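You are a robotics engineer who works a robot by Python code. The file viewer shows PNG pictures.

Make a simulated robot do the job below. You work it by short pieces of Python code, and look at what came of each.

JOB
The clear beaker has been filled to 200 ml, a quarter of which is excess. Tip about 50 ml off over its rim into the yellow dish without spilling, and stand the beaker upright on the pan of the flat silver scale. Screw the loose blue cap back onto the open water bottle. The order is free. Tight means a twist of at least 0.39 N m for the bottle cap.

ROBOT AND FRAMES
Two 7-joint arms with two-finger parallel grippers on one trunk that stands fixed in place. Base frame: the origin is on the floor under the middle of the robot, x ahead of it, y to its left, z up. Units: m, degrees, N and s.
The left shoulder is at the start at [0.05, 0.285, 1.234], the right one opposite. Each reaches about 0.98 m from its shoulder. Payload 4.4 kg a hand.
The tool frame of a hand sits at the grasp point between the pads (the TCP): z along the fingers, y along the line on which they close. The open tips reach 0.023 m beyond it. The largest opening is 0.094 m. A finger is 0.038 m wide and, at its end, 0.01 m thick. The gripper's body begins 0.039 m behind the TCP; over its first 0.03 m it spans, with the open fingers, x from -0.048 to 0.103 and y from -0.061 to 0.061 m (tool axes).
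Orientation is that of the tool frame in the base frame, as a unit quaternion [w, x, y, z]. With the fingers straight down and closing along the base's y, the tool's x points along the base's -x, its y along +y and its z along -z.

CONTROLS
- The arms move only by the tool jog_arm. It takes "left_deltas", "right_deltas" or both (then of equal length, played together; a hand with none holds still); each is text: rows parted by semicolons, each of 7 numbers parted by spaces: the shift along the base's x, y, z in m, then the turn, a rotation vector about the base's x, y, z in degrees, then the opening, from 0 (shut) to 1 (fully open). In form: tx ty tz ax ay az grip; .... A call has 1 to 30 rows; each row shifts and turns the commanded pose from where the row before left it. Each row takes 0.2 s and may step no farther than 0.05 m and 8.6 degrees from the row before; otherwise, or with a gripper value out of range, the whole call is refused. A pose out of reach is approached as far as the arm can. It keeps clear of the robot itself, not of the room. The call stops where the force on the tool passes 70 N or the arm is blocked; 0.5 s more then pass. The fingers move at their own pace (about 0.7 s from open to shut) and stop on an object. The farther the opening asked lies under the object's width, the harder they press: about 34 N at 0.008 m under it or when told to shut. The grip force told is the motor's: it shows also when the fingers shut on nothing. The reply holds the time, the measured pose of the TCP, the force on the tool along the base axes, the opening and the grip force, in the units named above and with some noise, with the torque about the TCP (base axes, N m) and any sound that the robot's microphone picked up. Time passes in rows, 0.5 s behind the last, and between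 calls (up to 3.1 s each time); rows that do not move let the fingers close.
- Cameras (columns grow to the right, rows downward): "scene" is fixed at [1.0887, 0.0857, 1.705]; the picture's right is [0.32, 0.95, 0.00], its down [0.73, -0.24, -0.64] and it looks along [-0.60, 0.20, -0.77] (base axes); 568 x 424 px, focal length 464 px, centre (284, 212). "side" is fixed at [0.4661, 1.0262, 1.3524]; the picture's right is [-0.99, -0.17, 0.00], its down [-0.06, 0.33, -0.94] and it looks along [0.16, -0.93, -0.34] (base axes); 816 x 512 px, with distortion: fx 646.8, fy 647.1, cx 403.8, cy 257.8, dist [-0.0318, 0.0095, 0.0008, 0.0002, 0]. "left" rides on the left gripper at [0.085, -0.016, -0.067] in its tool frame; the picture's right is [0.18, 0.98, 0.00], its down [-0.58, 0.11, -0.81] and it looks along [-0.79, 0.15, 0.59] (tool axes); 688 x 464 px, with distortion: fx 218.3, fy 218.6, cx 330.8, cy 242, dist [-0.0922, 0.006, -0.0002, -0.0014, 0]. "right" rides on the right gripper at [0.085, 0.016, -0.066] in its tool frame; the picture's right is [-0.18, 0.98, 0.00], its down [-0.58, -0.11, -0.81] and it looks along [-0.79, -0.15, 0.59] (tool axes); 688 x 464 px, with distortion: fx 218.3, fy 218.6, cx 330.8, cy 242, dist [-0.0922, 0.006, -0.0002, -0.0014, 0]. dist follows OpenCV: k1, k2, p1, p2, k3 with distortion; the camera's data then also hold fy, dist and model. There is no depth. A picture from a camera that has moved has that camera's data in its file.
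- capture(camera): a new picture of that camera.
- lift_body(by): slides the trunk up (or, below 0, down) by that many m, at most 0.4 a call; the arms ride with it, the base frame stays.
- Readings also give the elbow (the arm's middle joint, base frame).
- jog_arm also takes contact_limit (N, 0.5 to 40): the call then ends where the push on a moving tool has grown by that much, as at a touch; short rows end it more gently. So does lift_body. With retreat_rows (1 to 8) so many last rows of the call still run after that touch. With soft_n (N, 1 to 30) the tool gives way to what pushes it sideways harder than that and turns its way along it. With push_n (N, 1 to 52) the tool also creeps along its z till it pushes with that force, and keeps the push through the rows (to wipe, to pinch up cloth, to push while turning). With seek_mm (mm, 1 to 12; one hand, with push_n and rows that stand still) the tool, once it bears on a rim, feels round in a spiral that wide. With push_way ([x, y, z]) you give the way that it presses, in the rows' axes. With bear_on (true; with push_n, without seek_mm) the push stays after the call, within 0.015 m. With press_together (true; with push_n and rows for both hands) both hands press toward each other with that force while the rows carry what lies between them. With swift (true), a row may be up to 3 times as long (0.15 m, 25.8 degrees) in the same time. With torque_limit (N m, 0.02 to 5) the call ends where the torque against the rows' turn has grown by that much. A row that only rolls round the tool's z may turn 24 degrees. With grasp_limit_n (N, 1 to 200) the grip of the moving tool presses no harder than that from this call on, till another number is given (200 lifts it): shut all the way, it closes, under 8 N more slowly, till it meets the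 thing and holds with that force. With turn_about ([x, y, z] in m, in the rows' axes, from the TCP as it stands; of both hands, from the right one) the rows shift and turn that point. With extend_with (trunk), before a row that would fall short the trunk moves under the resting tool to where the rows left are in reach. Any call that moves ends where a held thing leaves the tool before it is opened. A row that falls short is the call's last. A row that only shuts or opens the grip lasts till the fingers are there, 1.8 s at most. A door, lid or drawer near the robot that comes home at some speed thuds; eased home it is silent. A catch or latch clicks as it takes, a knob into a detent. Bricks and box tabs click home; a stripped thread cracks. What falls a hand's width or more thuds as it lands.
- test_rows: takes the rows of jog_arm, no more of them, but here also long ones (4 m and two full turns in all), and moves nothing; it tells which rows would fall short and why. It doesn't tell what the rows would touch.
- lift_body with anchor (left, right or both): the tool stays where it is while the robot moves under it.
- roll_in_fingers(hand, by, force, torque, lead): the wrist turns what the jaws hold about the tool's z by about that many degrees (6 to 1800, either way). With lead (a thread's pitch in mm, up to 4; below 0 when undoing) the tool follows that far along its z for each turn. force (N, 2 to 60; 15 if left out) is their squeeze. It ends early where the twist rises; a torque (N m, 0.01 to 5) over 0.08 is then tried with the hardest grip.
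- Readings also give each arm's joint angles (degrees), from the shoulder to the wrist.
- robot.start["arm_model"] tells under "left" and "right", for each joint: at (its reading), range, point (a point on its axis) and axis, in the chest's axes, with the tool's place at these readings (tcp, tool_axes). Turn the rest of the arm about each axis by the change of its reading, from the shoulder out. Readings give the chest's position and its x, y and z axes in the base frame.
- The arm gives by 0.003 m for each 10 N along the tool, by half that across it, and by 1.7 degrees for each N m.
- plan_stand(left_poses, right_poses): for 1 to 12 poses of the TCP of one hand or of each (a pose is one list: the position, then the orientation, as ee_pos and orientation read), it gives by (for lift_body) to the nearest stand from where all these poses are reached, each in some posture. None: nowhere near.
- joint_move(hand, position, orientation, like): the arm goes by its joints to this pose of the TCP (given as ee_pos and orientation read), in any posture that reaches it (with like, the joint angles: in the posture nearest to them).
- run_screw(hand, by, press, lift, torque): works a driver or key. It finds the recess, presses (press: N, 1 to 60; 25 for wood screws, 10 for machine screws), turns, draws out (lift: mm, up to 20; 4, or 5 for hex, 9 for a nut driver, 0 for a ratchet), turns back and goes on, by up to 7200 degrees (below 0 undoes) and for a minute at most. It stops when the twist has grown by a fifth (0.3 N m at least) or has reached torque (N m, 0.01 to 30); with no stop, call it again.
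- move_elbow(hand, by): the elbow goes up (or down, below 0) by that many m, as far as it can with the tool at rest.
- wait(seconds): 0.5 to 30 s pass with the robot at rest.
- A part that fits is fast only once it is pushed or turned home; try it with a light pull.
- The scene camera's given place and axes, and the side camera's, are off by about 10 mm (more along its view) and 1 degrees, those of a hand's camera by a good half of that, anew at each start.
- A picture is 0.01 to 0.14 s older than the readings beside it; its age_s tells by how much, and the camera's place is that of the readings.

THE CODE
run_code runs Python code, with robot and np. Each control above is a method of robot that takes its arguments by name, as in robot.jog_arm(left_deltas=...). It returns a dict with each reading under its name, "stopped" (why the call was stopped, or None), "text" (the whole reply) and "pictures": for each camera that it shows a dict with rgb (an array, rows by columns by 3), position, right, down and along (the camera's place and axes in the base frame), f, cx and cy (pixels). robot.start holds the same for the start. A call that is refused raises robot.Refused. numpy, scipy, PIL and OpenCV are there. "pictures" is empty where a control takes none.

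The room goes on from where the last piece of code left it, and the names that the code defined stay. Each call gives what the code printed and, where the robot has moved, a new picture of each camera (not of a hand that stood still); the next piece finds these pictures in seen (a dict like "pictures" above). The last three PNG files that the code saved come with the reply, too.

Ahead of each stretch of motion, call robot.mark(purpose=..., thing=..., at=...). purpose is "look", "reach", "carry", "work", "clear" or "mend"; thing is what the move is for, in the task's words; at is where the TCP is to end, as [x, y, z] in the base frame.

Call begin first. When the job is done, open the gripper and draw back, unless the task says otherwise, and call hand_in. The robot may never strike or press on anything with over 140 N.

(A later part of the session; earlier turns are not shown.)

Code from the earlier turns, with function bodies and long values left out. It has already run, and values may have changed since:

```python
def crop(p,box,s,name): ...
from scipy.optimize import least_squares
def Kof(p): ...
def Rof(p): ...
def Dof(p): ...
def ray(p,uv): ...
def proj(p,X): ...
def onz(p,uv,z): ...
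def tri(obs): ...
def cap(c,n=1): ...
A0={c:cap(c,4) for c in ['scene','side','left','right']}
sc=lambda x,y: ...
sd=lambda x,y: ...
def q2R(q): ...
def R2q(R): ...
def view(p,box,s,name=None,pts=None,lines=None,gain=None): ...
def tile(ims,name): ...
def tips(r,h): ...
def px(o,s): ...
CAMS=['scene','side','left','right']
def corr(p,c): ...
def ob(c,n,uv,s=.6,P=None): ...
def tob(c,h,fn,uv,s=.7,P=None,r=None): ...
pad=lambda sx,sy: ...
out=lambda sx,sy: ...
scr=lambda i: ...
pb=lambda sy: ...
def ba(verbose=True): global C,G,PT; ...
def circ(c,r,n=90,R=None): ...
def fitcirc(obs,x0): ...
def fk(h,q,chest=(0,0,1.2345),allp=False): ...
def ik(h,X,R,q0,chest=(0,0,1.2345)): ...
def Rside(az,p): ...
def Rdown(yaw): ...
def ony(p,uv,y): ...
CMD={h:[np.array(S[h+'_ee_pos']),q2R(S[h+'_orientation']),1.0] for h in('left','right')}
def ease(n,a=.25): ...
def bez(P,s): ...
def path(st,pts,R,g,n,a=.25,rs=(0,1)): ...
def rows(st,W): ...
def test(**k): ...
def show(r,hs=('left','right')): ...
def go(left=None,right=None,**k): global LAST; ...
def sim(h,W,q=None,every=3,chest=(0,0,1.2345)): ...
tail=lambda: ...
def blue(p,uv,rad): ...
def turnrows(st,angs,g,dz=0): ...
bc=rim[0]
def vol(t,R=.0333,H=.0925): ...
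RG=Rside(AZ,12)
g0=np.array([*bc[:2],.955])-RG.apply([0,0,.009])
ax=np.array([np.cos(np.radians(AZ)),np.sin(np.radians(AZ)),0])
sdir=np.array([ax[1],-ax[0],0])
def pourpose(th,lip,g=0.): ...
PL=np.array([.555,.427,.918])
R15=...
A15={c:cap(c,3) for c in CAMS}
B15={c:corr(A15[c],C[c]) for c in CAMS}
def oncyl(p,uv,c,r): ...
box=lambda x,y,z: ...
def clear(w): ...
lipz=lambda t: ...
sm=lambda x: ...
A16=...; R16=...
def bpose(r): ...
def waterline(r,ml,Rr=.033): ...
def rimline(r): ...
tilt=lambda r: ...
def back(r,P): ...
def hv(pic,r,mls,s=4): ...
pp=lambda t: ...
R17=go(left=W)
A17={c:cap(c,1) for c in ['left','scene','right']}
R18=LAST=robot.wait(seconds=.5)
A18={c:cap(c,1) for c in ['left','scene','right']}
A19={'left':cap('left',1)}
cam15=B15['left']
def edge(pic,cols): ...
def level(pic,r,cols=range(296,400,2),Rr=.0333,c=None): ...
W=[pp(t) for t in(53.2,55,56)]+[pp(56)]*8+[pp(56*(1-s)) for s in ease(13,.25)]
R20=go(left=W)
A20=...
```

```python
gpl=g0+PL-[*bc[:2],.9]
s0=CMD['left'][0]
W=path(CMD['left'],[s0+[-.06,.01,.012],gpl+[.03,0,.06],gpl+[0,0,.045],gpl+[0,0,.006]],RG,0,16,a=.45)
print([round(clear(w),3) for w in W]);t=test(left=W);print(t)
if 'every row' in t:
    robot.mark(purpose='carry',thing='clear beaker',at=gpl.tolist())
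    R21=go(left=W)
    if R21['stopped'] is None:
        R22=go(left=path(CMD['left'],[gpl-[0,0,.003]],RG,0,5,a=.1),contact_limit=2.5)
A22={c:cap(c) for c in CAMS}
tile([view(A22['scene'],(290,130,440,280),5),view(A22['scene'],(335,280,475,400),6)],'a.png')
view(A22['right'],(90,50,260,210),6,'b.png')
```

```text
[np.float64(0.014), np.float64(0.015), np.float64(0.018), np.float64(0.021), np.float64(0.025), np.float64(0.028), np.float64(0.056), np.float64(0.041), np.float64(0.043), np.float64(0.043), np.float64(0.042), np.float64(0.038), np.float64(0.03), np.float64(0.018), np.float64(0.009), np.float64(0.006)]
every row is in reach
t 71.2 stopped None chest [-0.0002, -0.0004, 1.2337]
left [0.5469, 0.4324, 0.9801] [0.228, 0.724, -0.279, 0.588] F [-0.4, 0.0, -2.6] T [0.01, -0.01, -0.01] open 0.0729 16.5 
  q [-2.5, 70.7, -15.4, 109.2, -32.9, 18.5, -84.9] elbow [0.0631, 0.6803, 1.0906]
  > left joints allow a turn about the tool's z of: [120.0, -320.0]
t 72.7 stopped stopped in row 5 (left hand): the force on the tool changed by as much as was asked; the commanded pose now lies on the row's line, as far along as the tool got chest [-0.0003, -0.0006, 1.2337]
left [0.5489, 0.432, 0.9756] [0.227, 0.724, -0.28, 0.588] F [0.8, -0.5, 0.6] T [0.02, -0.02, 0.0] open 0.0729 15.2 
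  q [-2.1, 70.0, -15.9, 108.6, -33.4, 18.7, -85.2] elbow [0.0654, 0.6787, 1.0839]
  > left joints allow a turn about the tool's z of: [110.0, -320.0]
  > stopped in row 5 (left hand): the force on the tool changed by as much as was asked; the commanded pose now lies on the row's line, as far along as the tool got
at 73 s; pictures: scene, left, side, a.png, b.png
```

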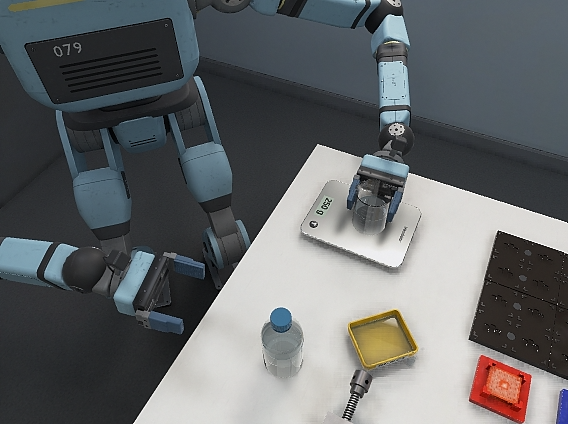

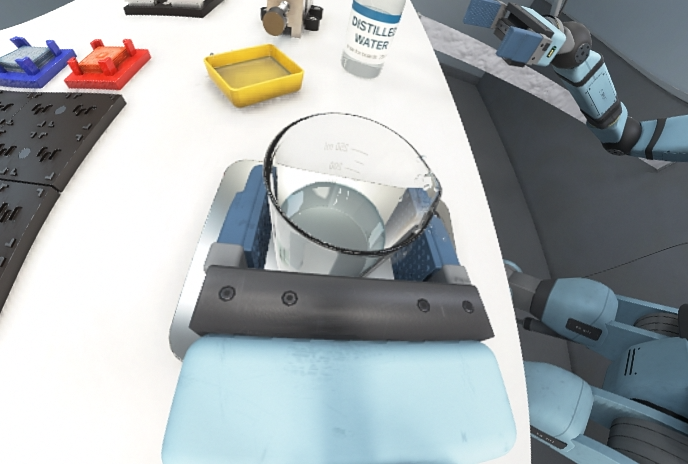

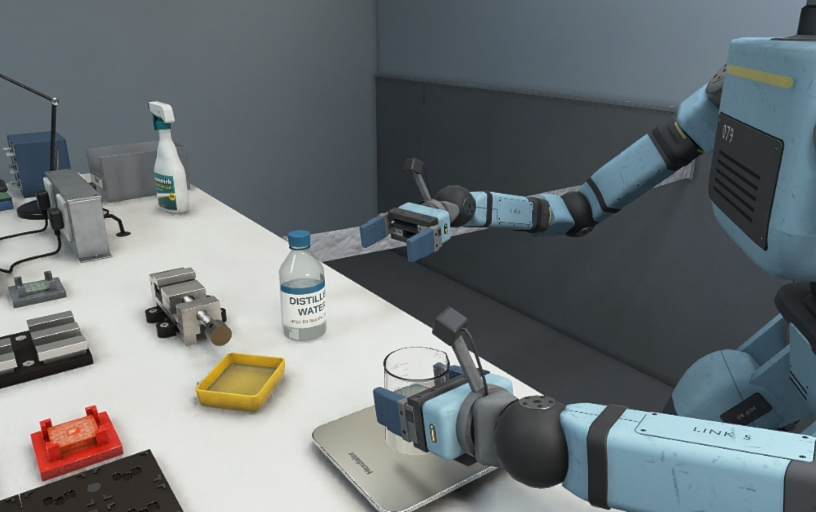

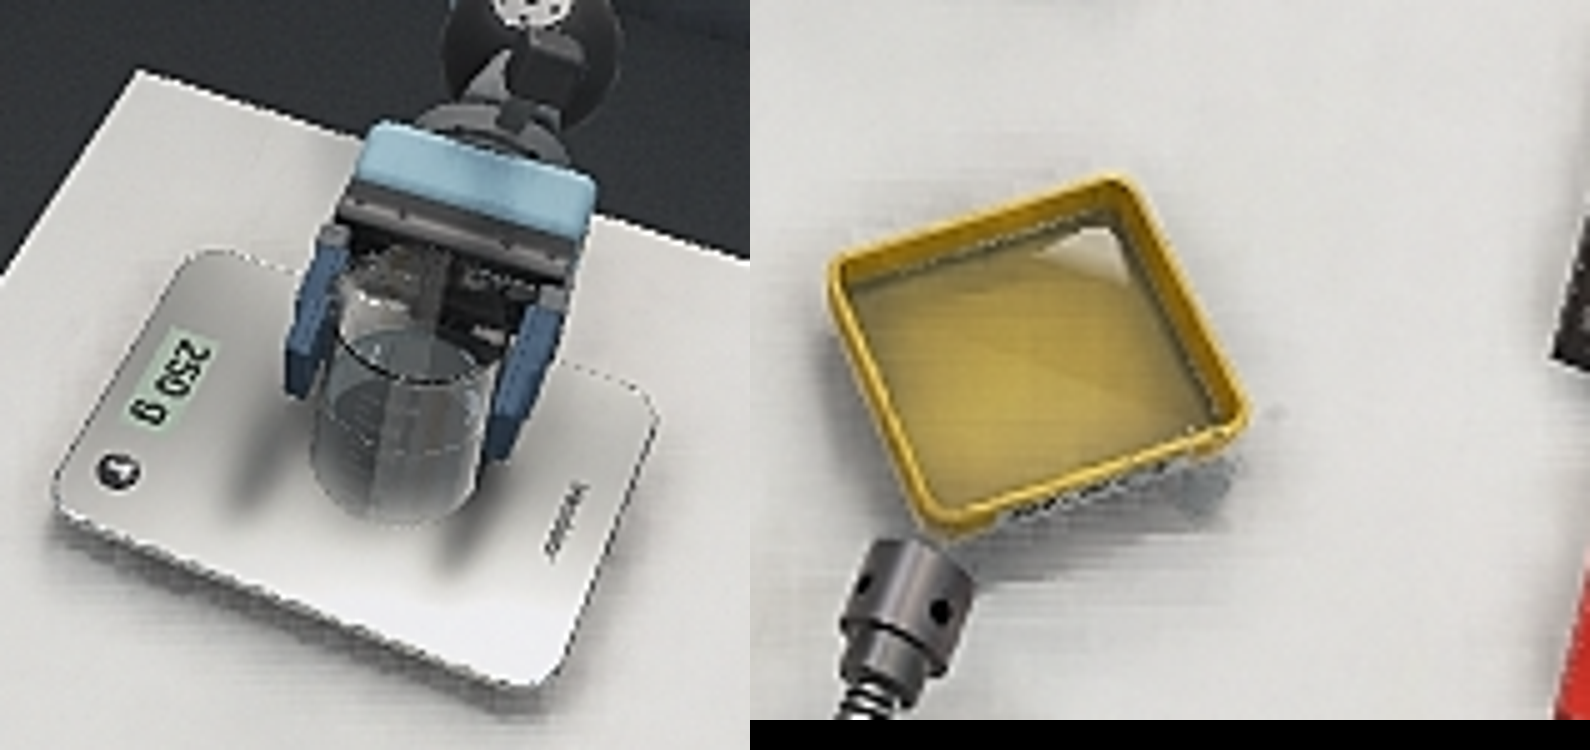

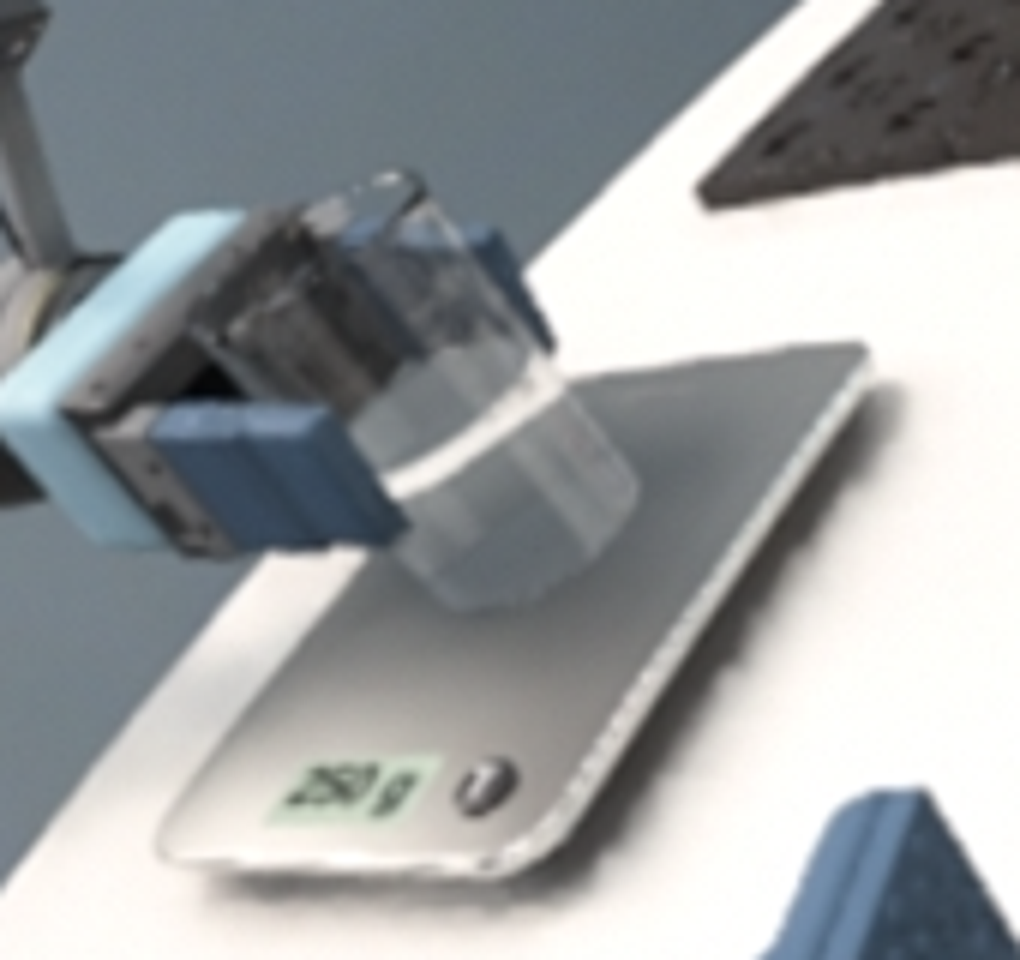

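```python
s=CMD['left'];W=[[s[0],s[1],1.]]*3
W+=path(W[-1],[s[0]-ax*.07+[0,0,.005],s[0]-ax*.09+[0,.01,.03],s[0]-ax*.09+[0,.02,.11]],None,1.,9,a=.4)
t=test(left=W);print(t)
if 'every row' in t:
    robot.mark(purpose='clear',thing='clear beaker',at=W[-1][0].tolist())
    R23=go(left=W)
A23={c:cap(c,3) for c in CAMS};B23={c:corr(A23[c],C[c]) for c in CAMS}
L=[circ([*PL[:2],.918+.0943],.0351),circ([*PL[:2],.918+.0027+.0438],.033)]
tile([view(B23['side'],(360,335,530,470),5,lines=L),view(A23['scene'],(335,280,475,400),6)],'a.png')
a=A23['scene']['rgb'].astype(float);b=A0['scene']['rgb'].astype(float);a*=np.median(b[270:300,300:400])/np.median(a[270:300,300:400])
view({'rgb':np.clip(128+3*(a-b),0,255).astype(np.uint8)},(200,160,568,424),4,'b.png')
```

```text
every row is in reach
t 75.9 stopped None chest [-0.0003, -0.0005, 1.2337]
left [0.482, 0.5121, 1.0864] [0.227, 0.725, -0.279, 0.588] F [0.1, 0.2, 1.1] T [0.0, -0.03, -0.01] open 0.094 0.0 
  q [-48.7, 71.7, 41.3, 115.3, -33.5, 30.6, -74.9] elbow [-0.0285, 0.6856, 1.1434]
  > left joints allow a turn about the tool's z of: [120.0, -260.0]
at 76 s; pictures: scene, left, side, a.png, b.png
```

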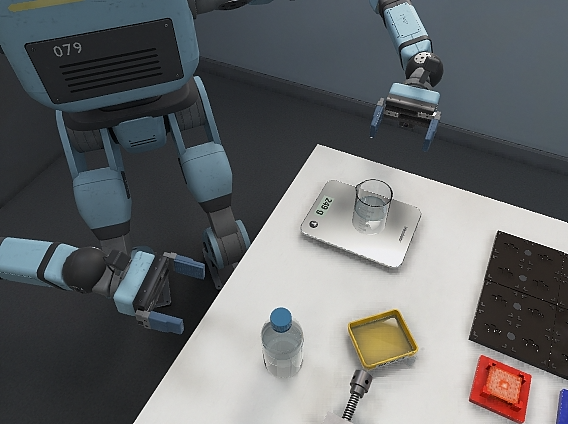

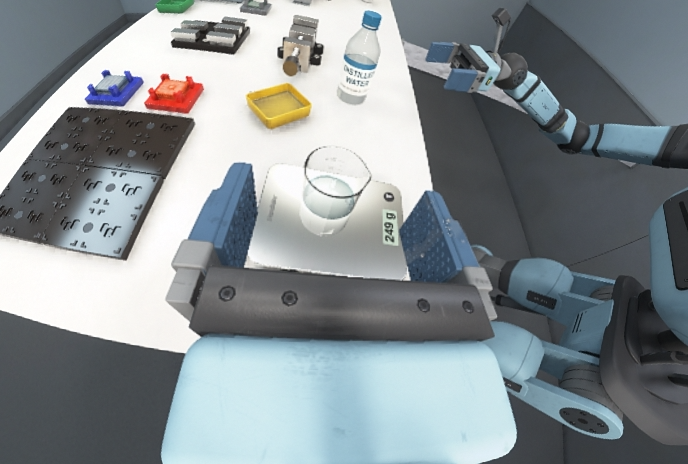

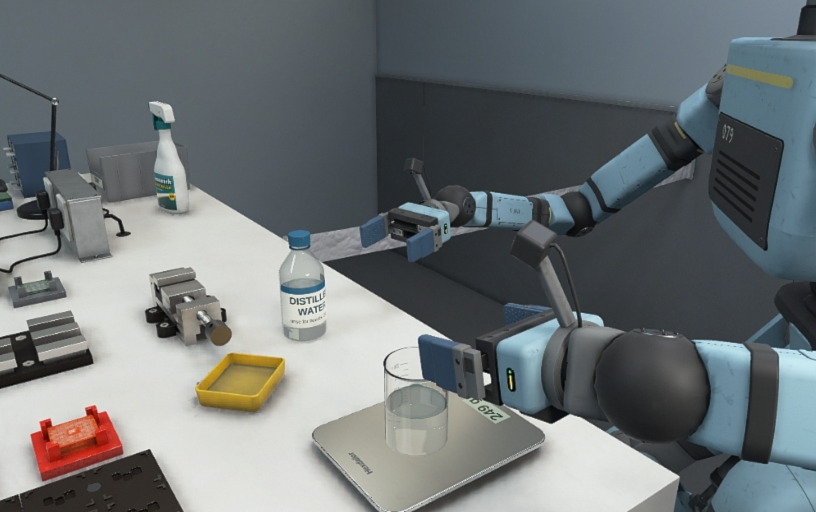

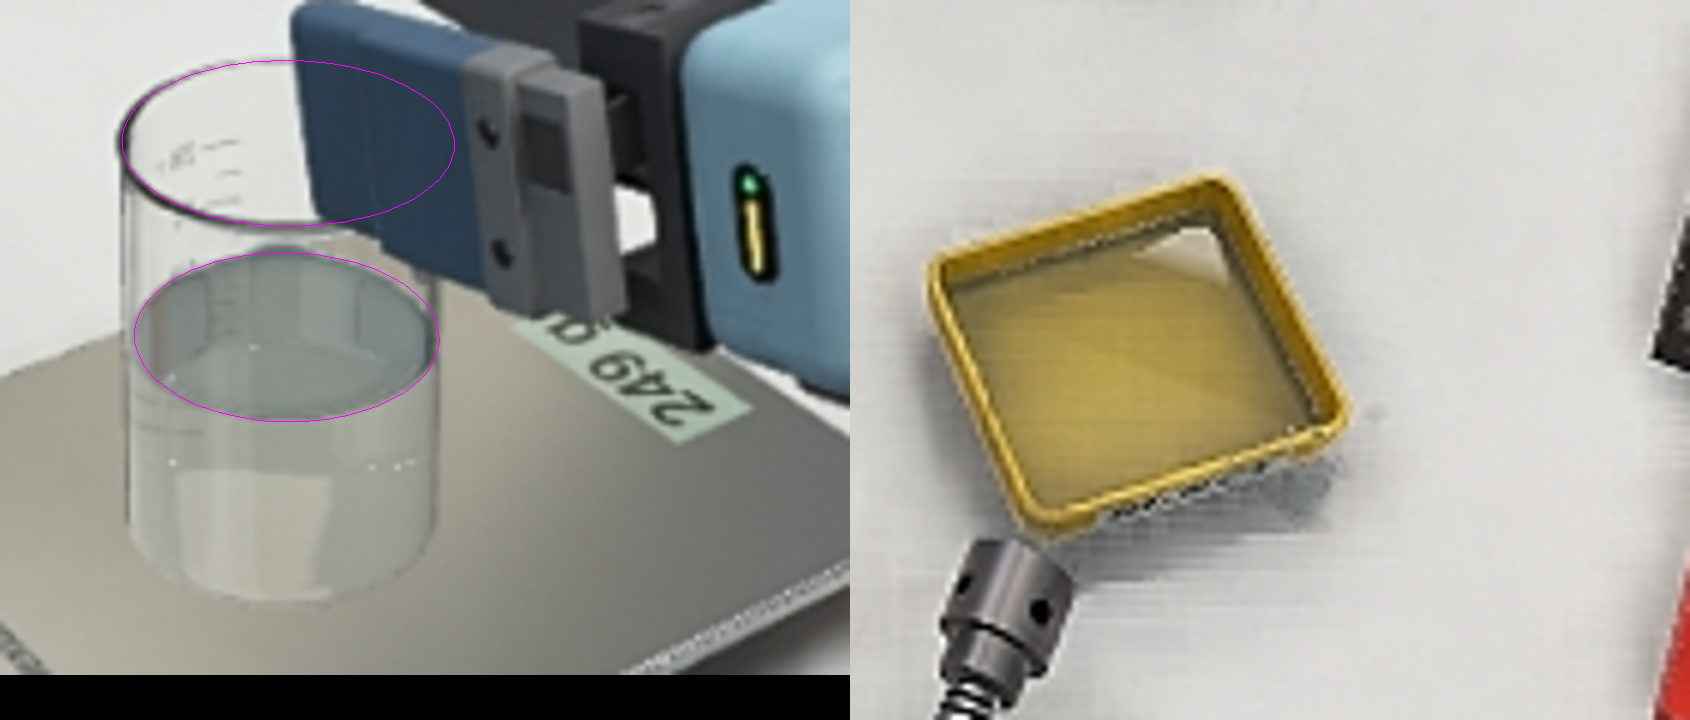

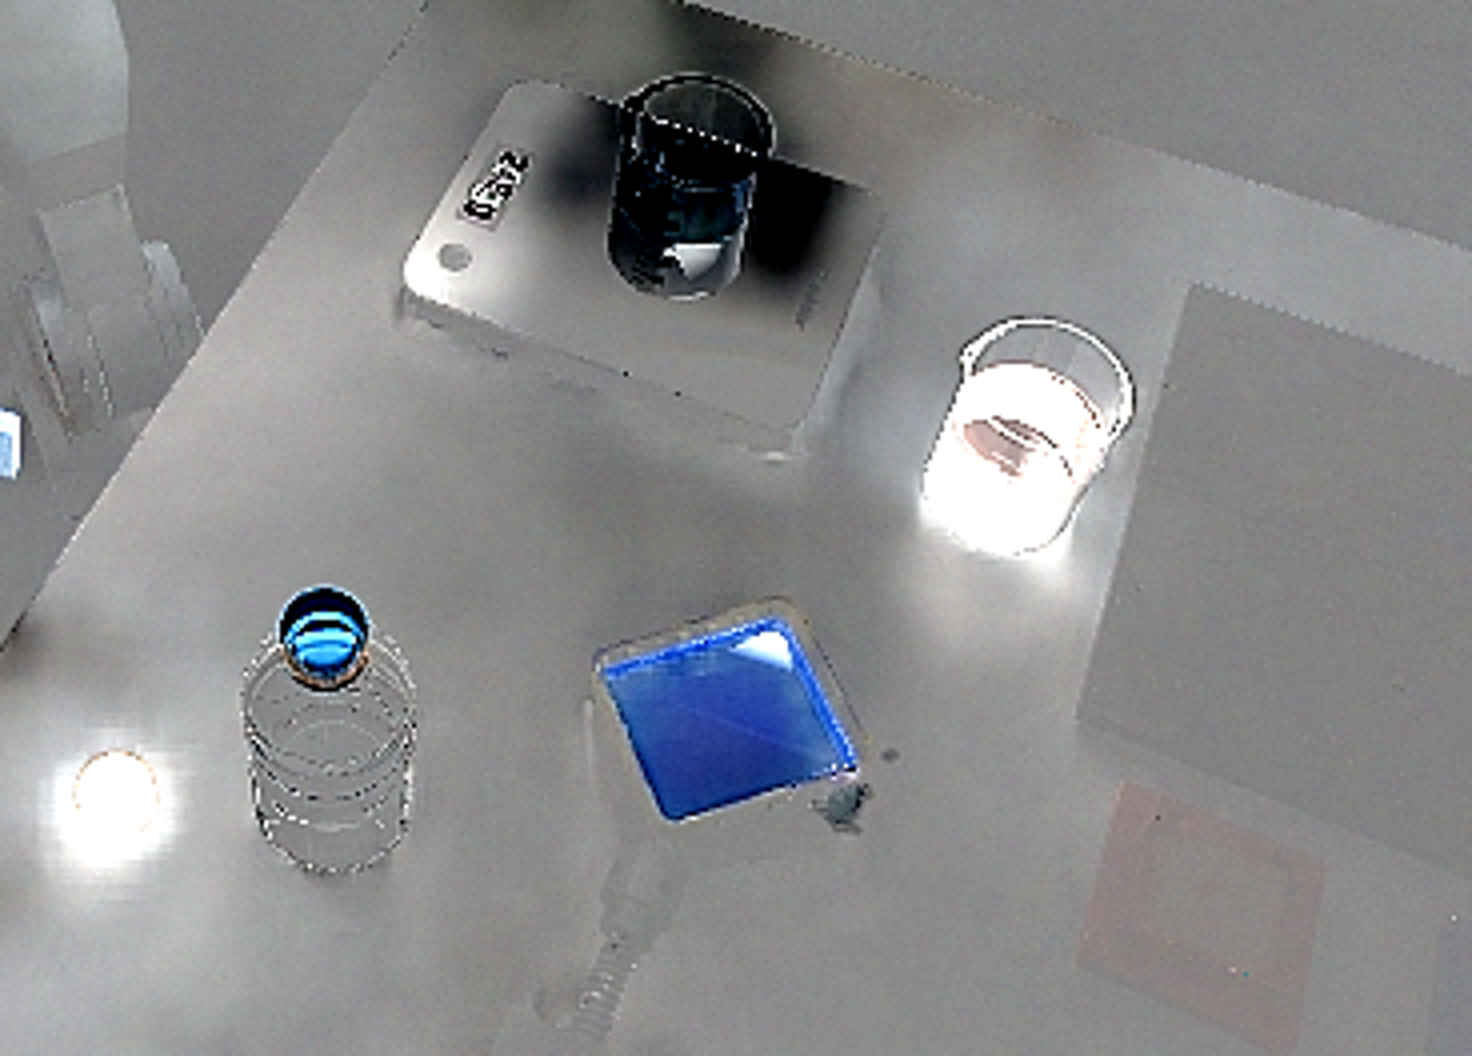

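Request:
hand_in()

```text
Handed in.
```

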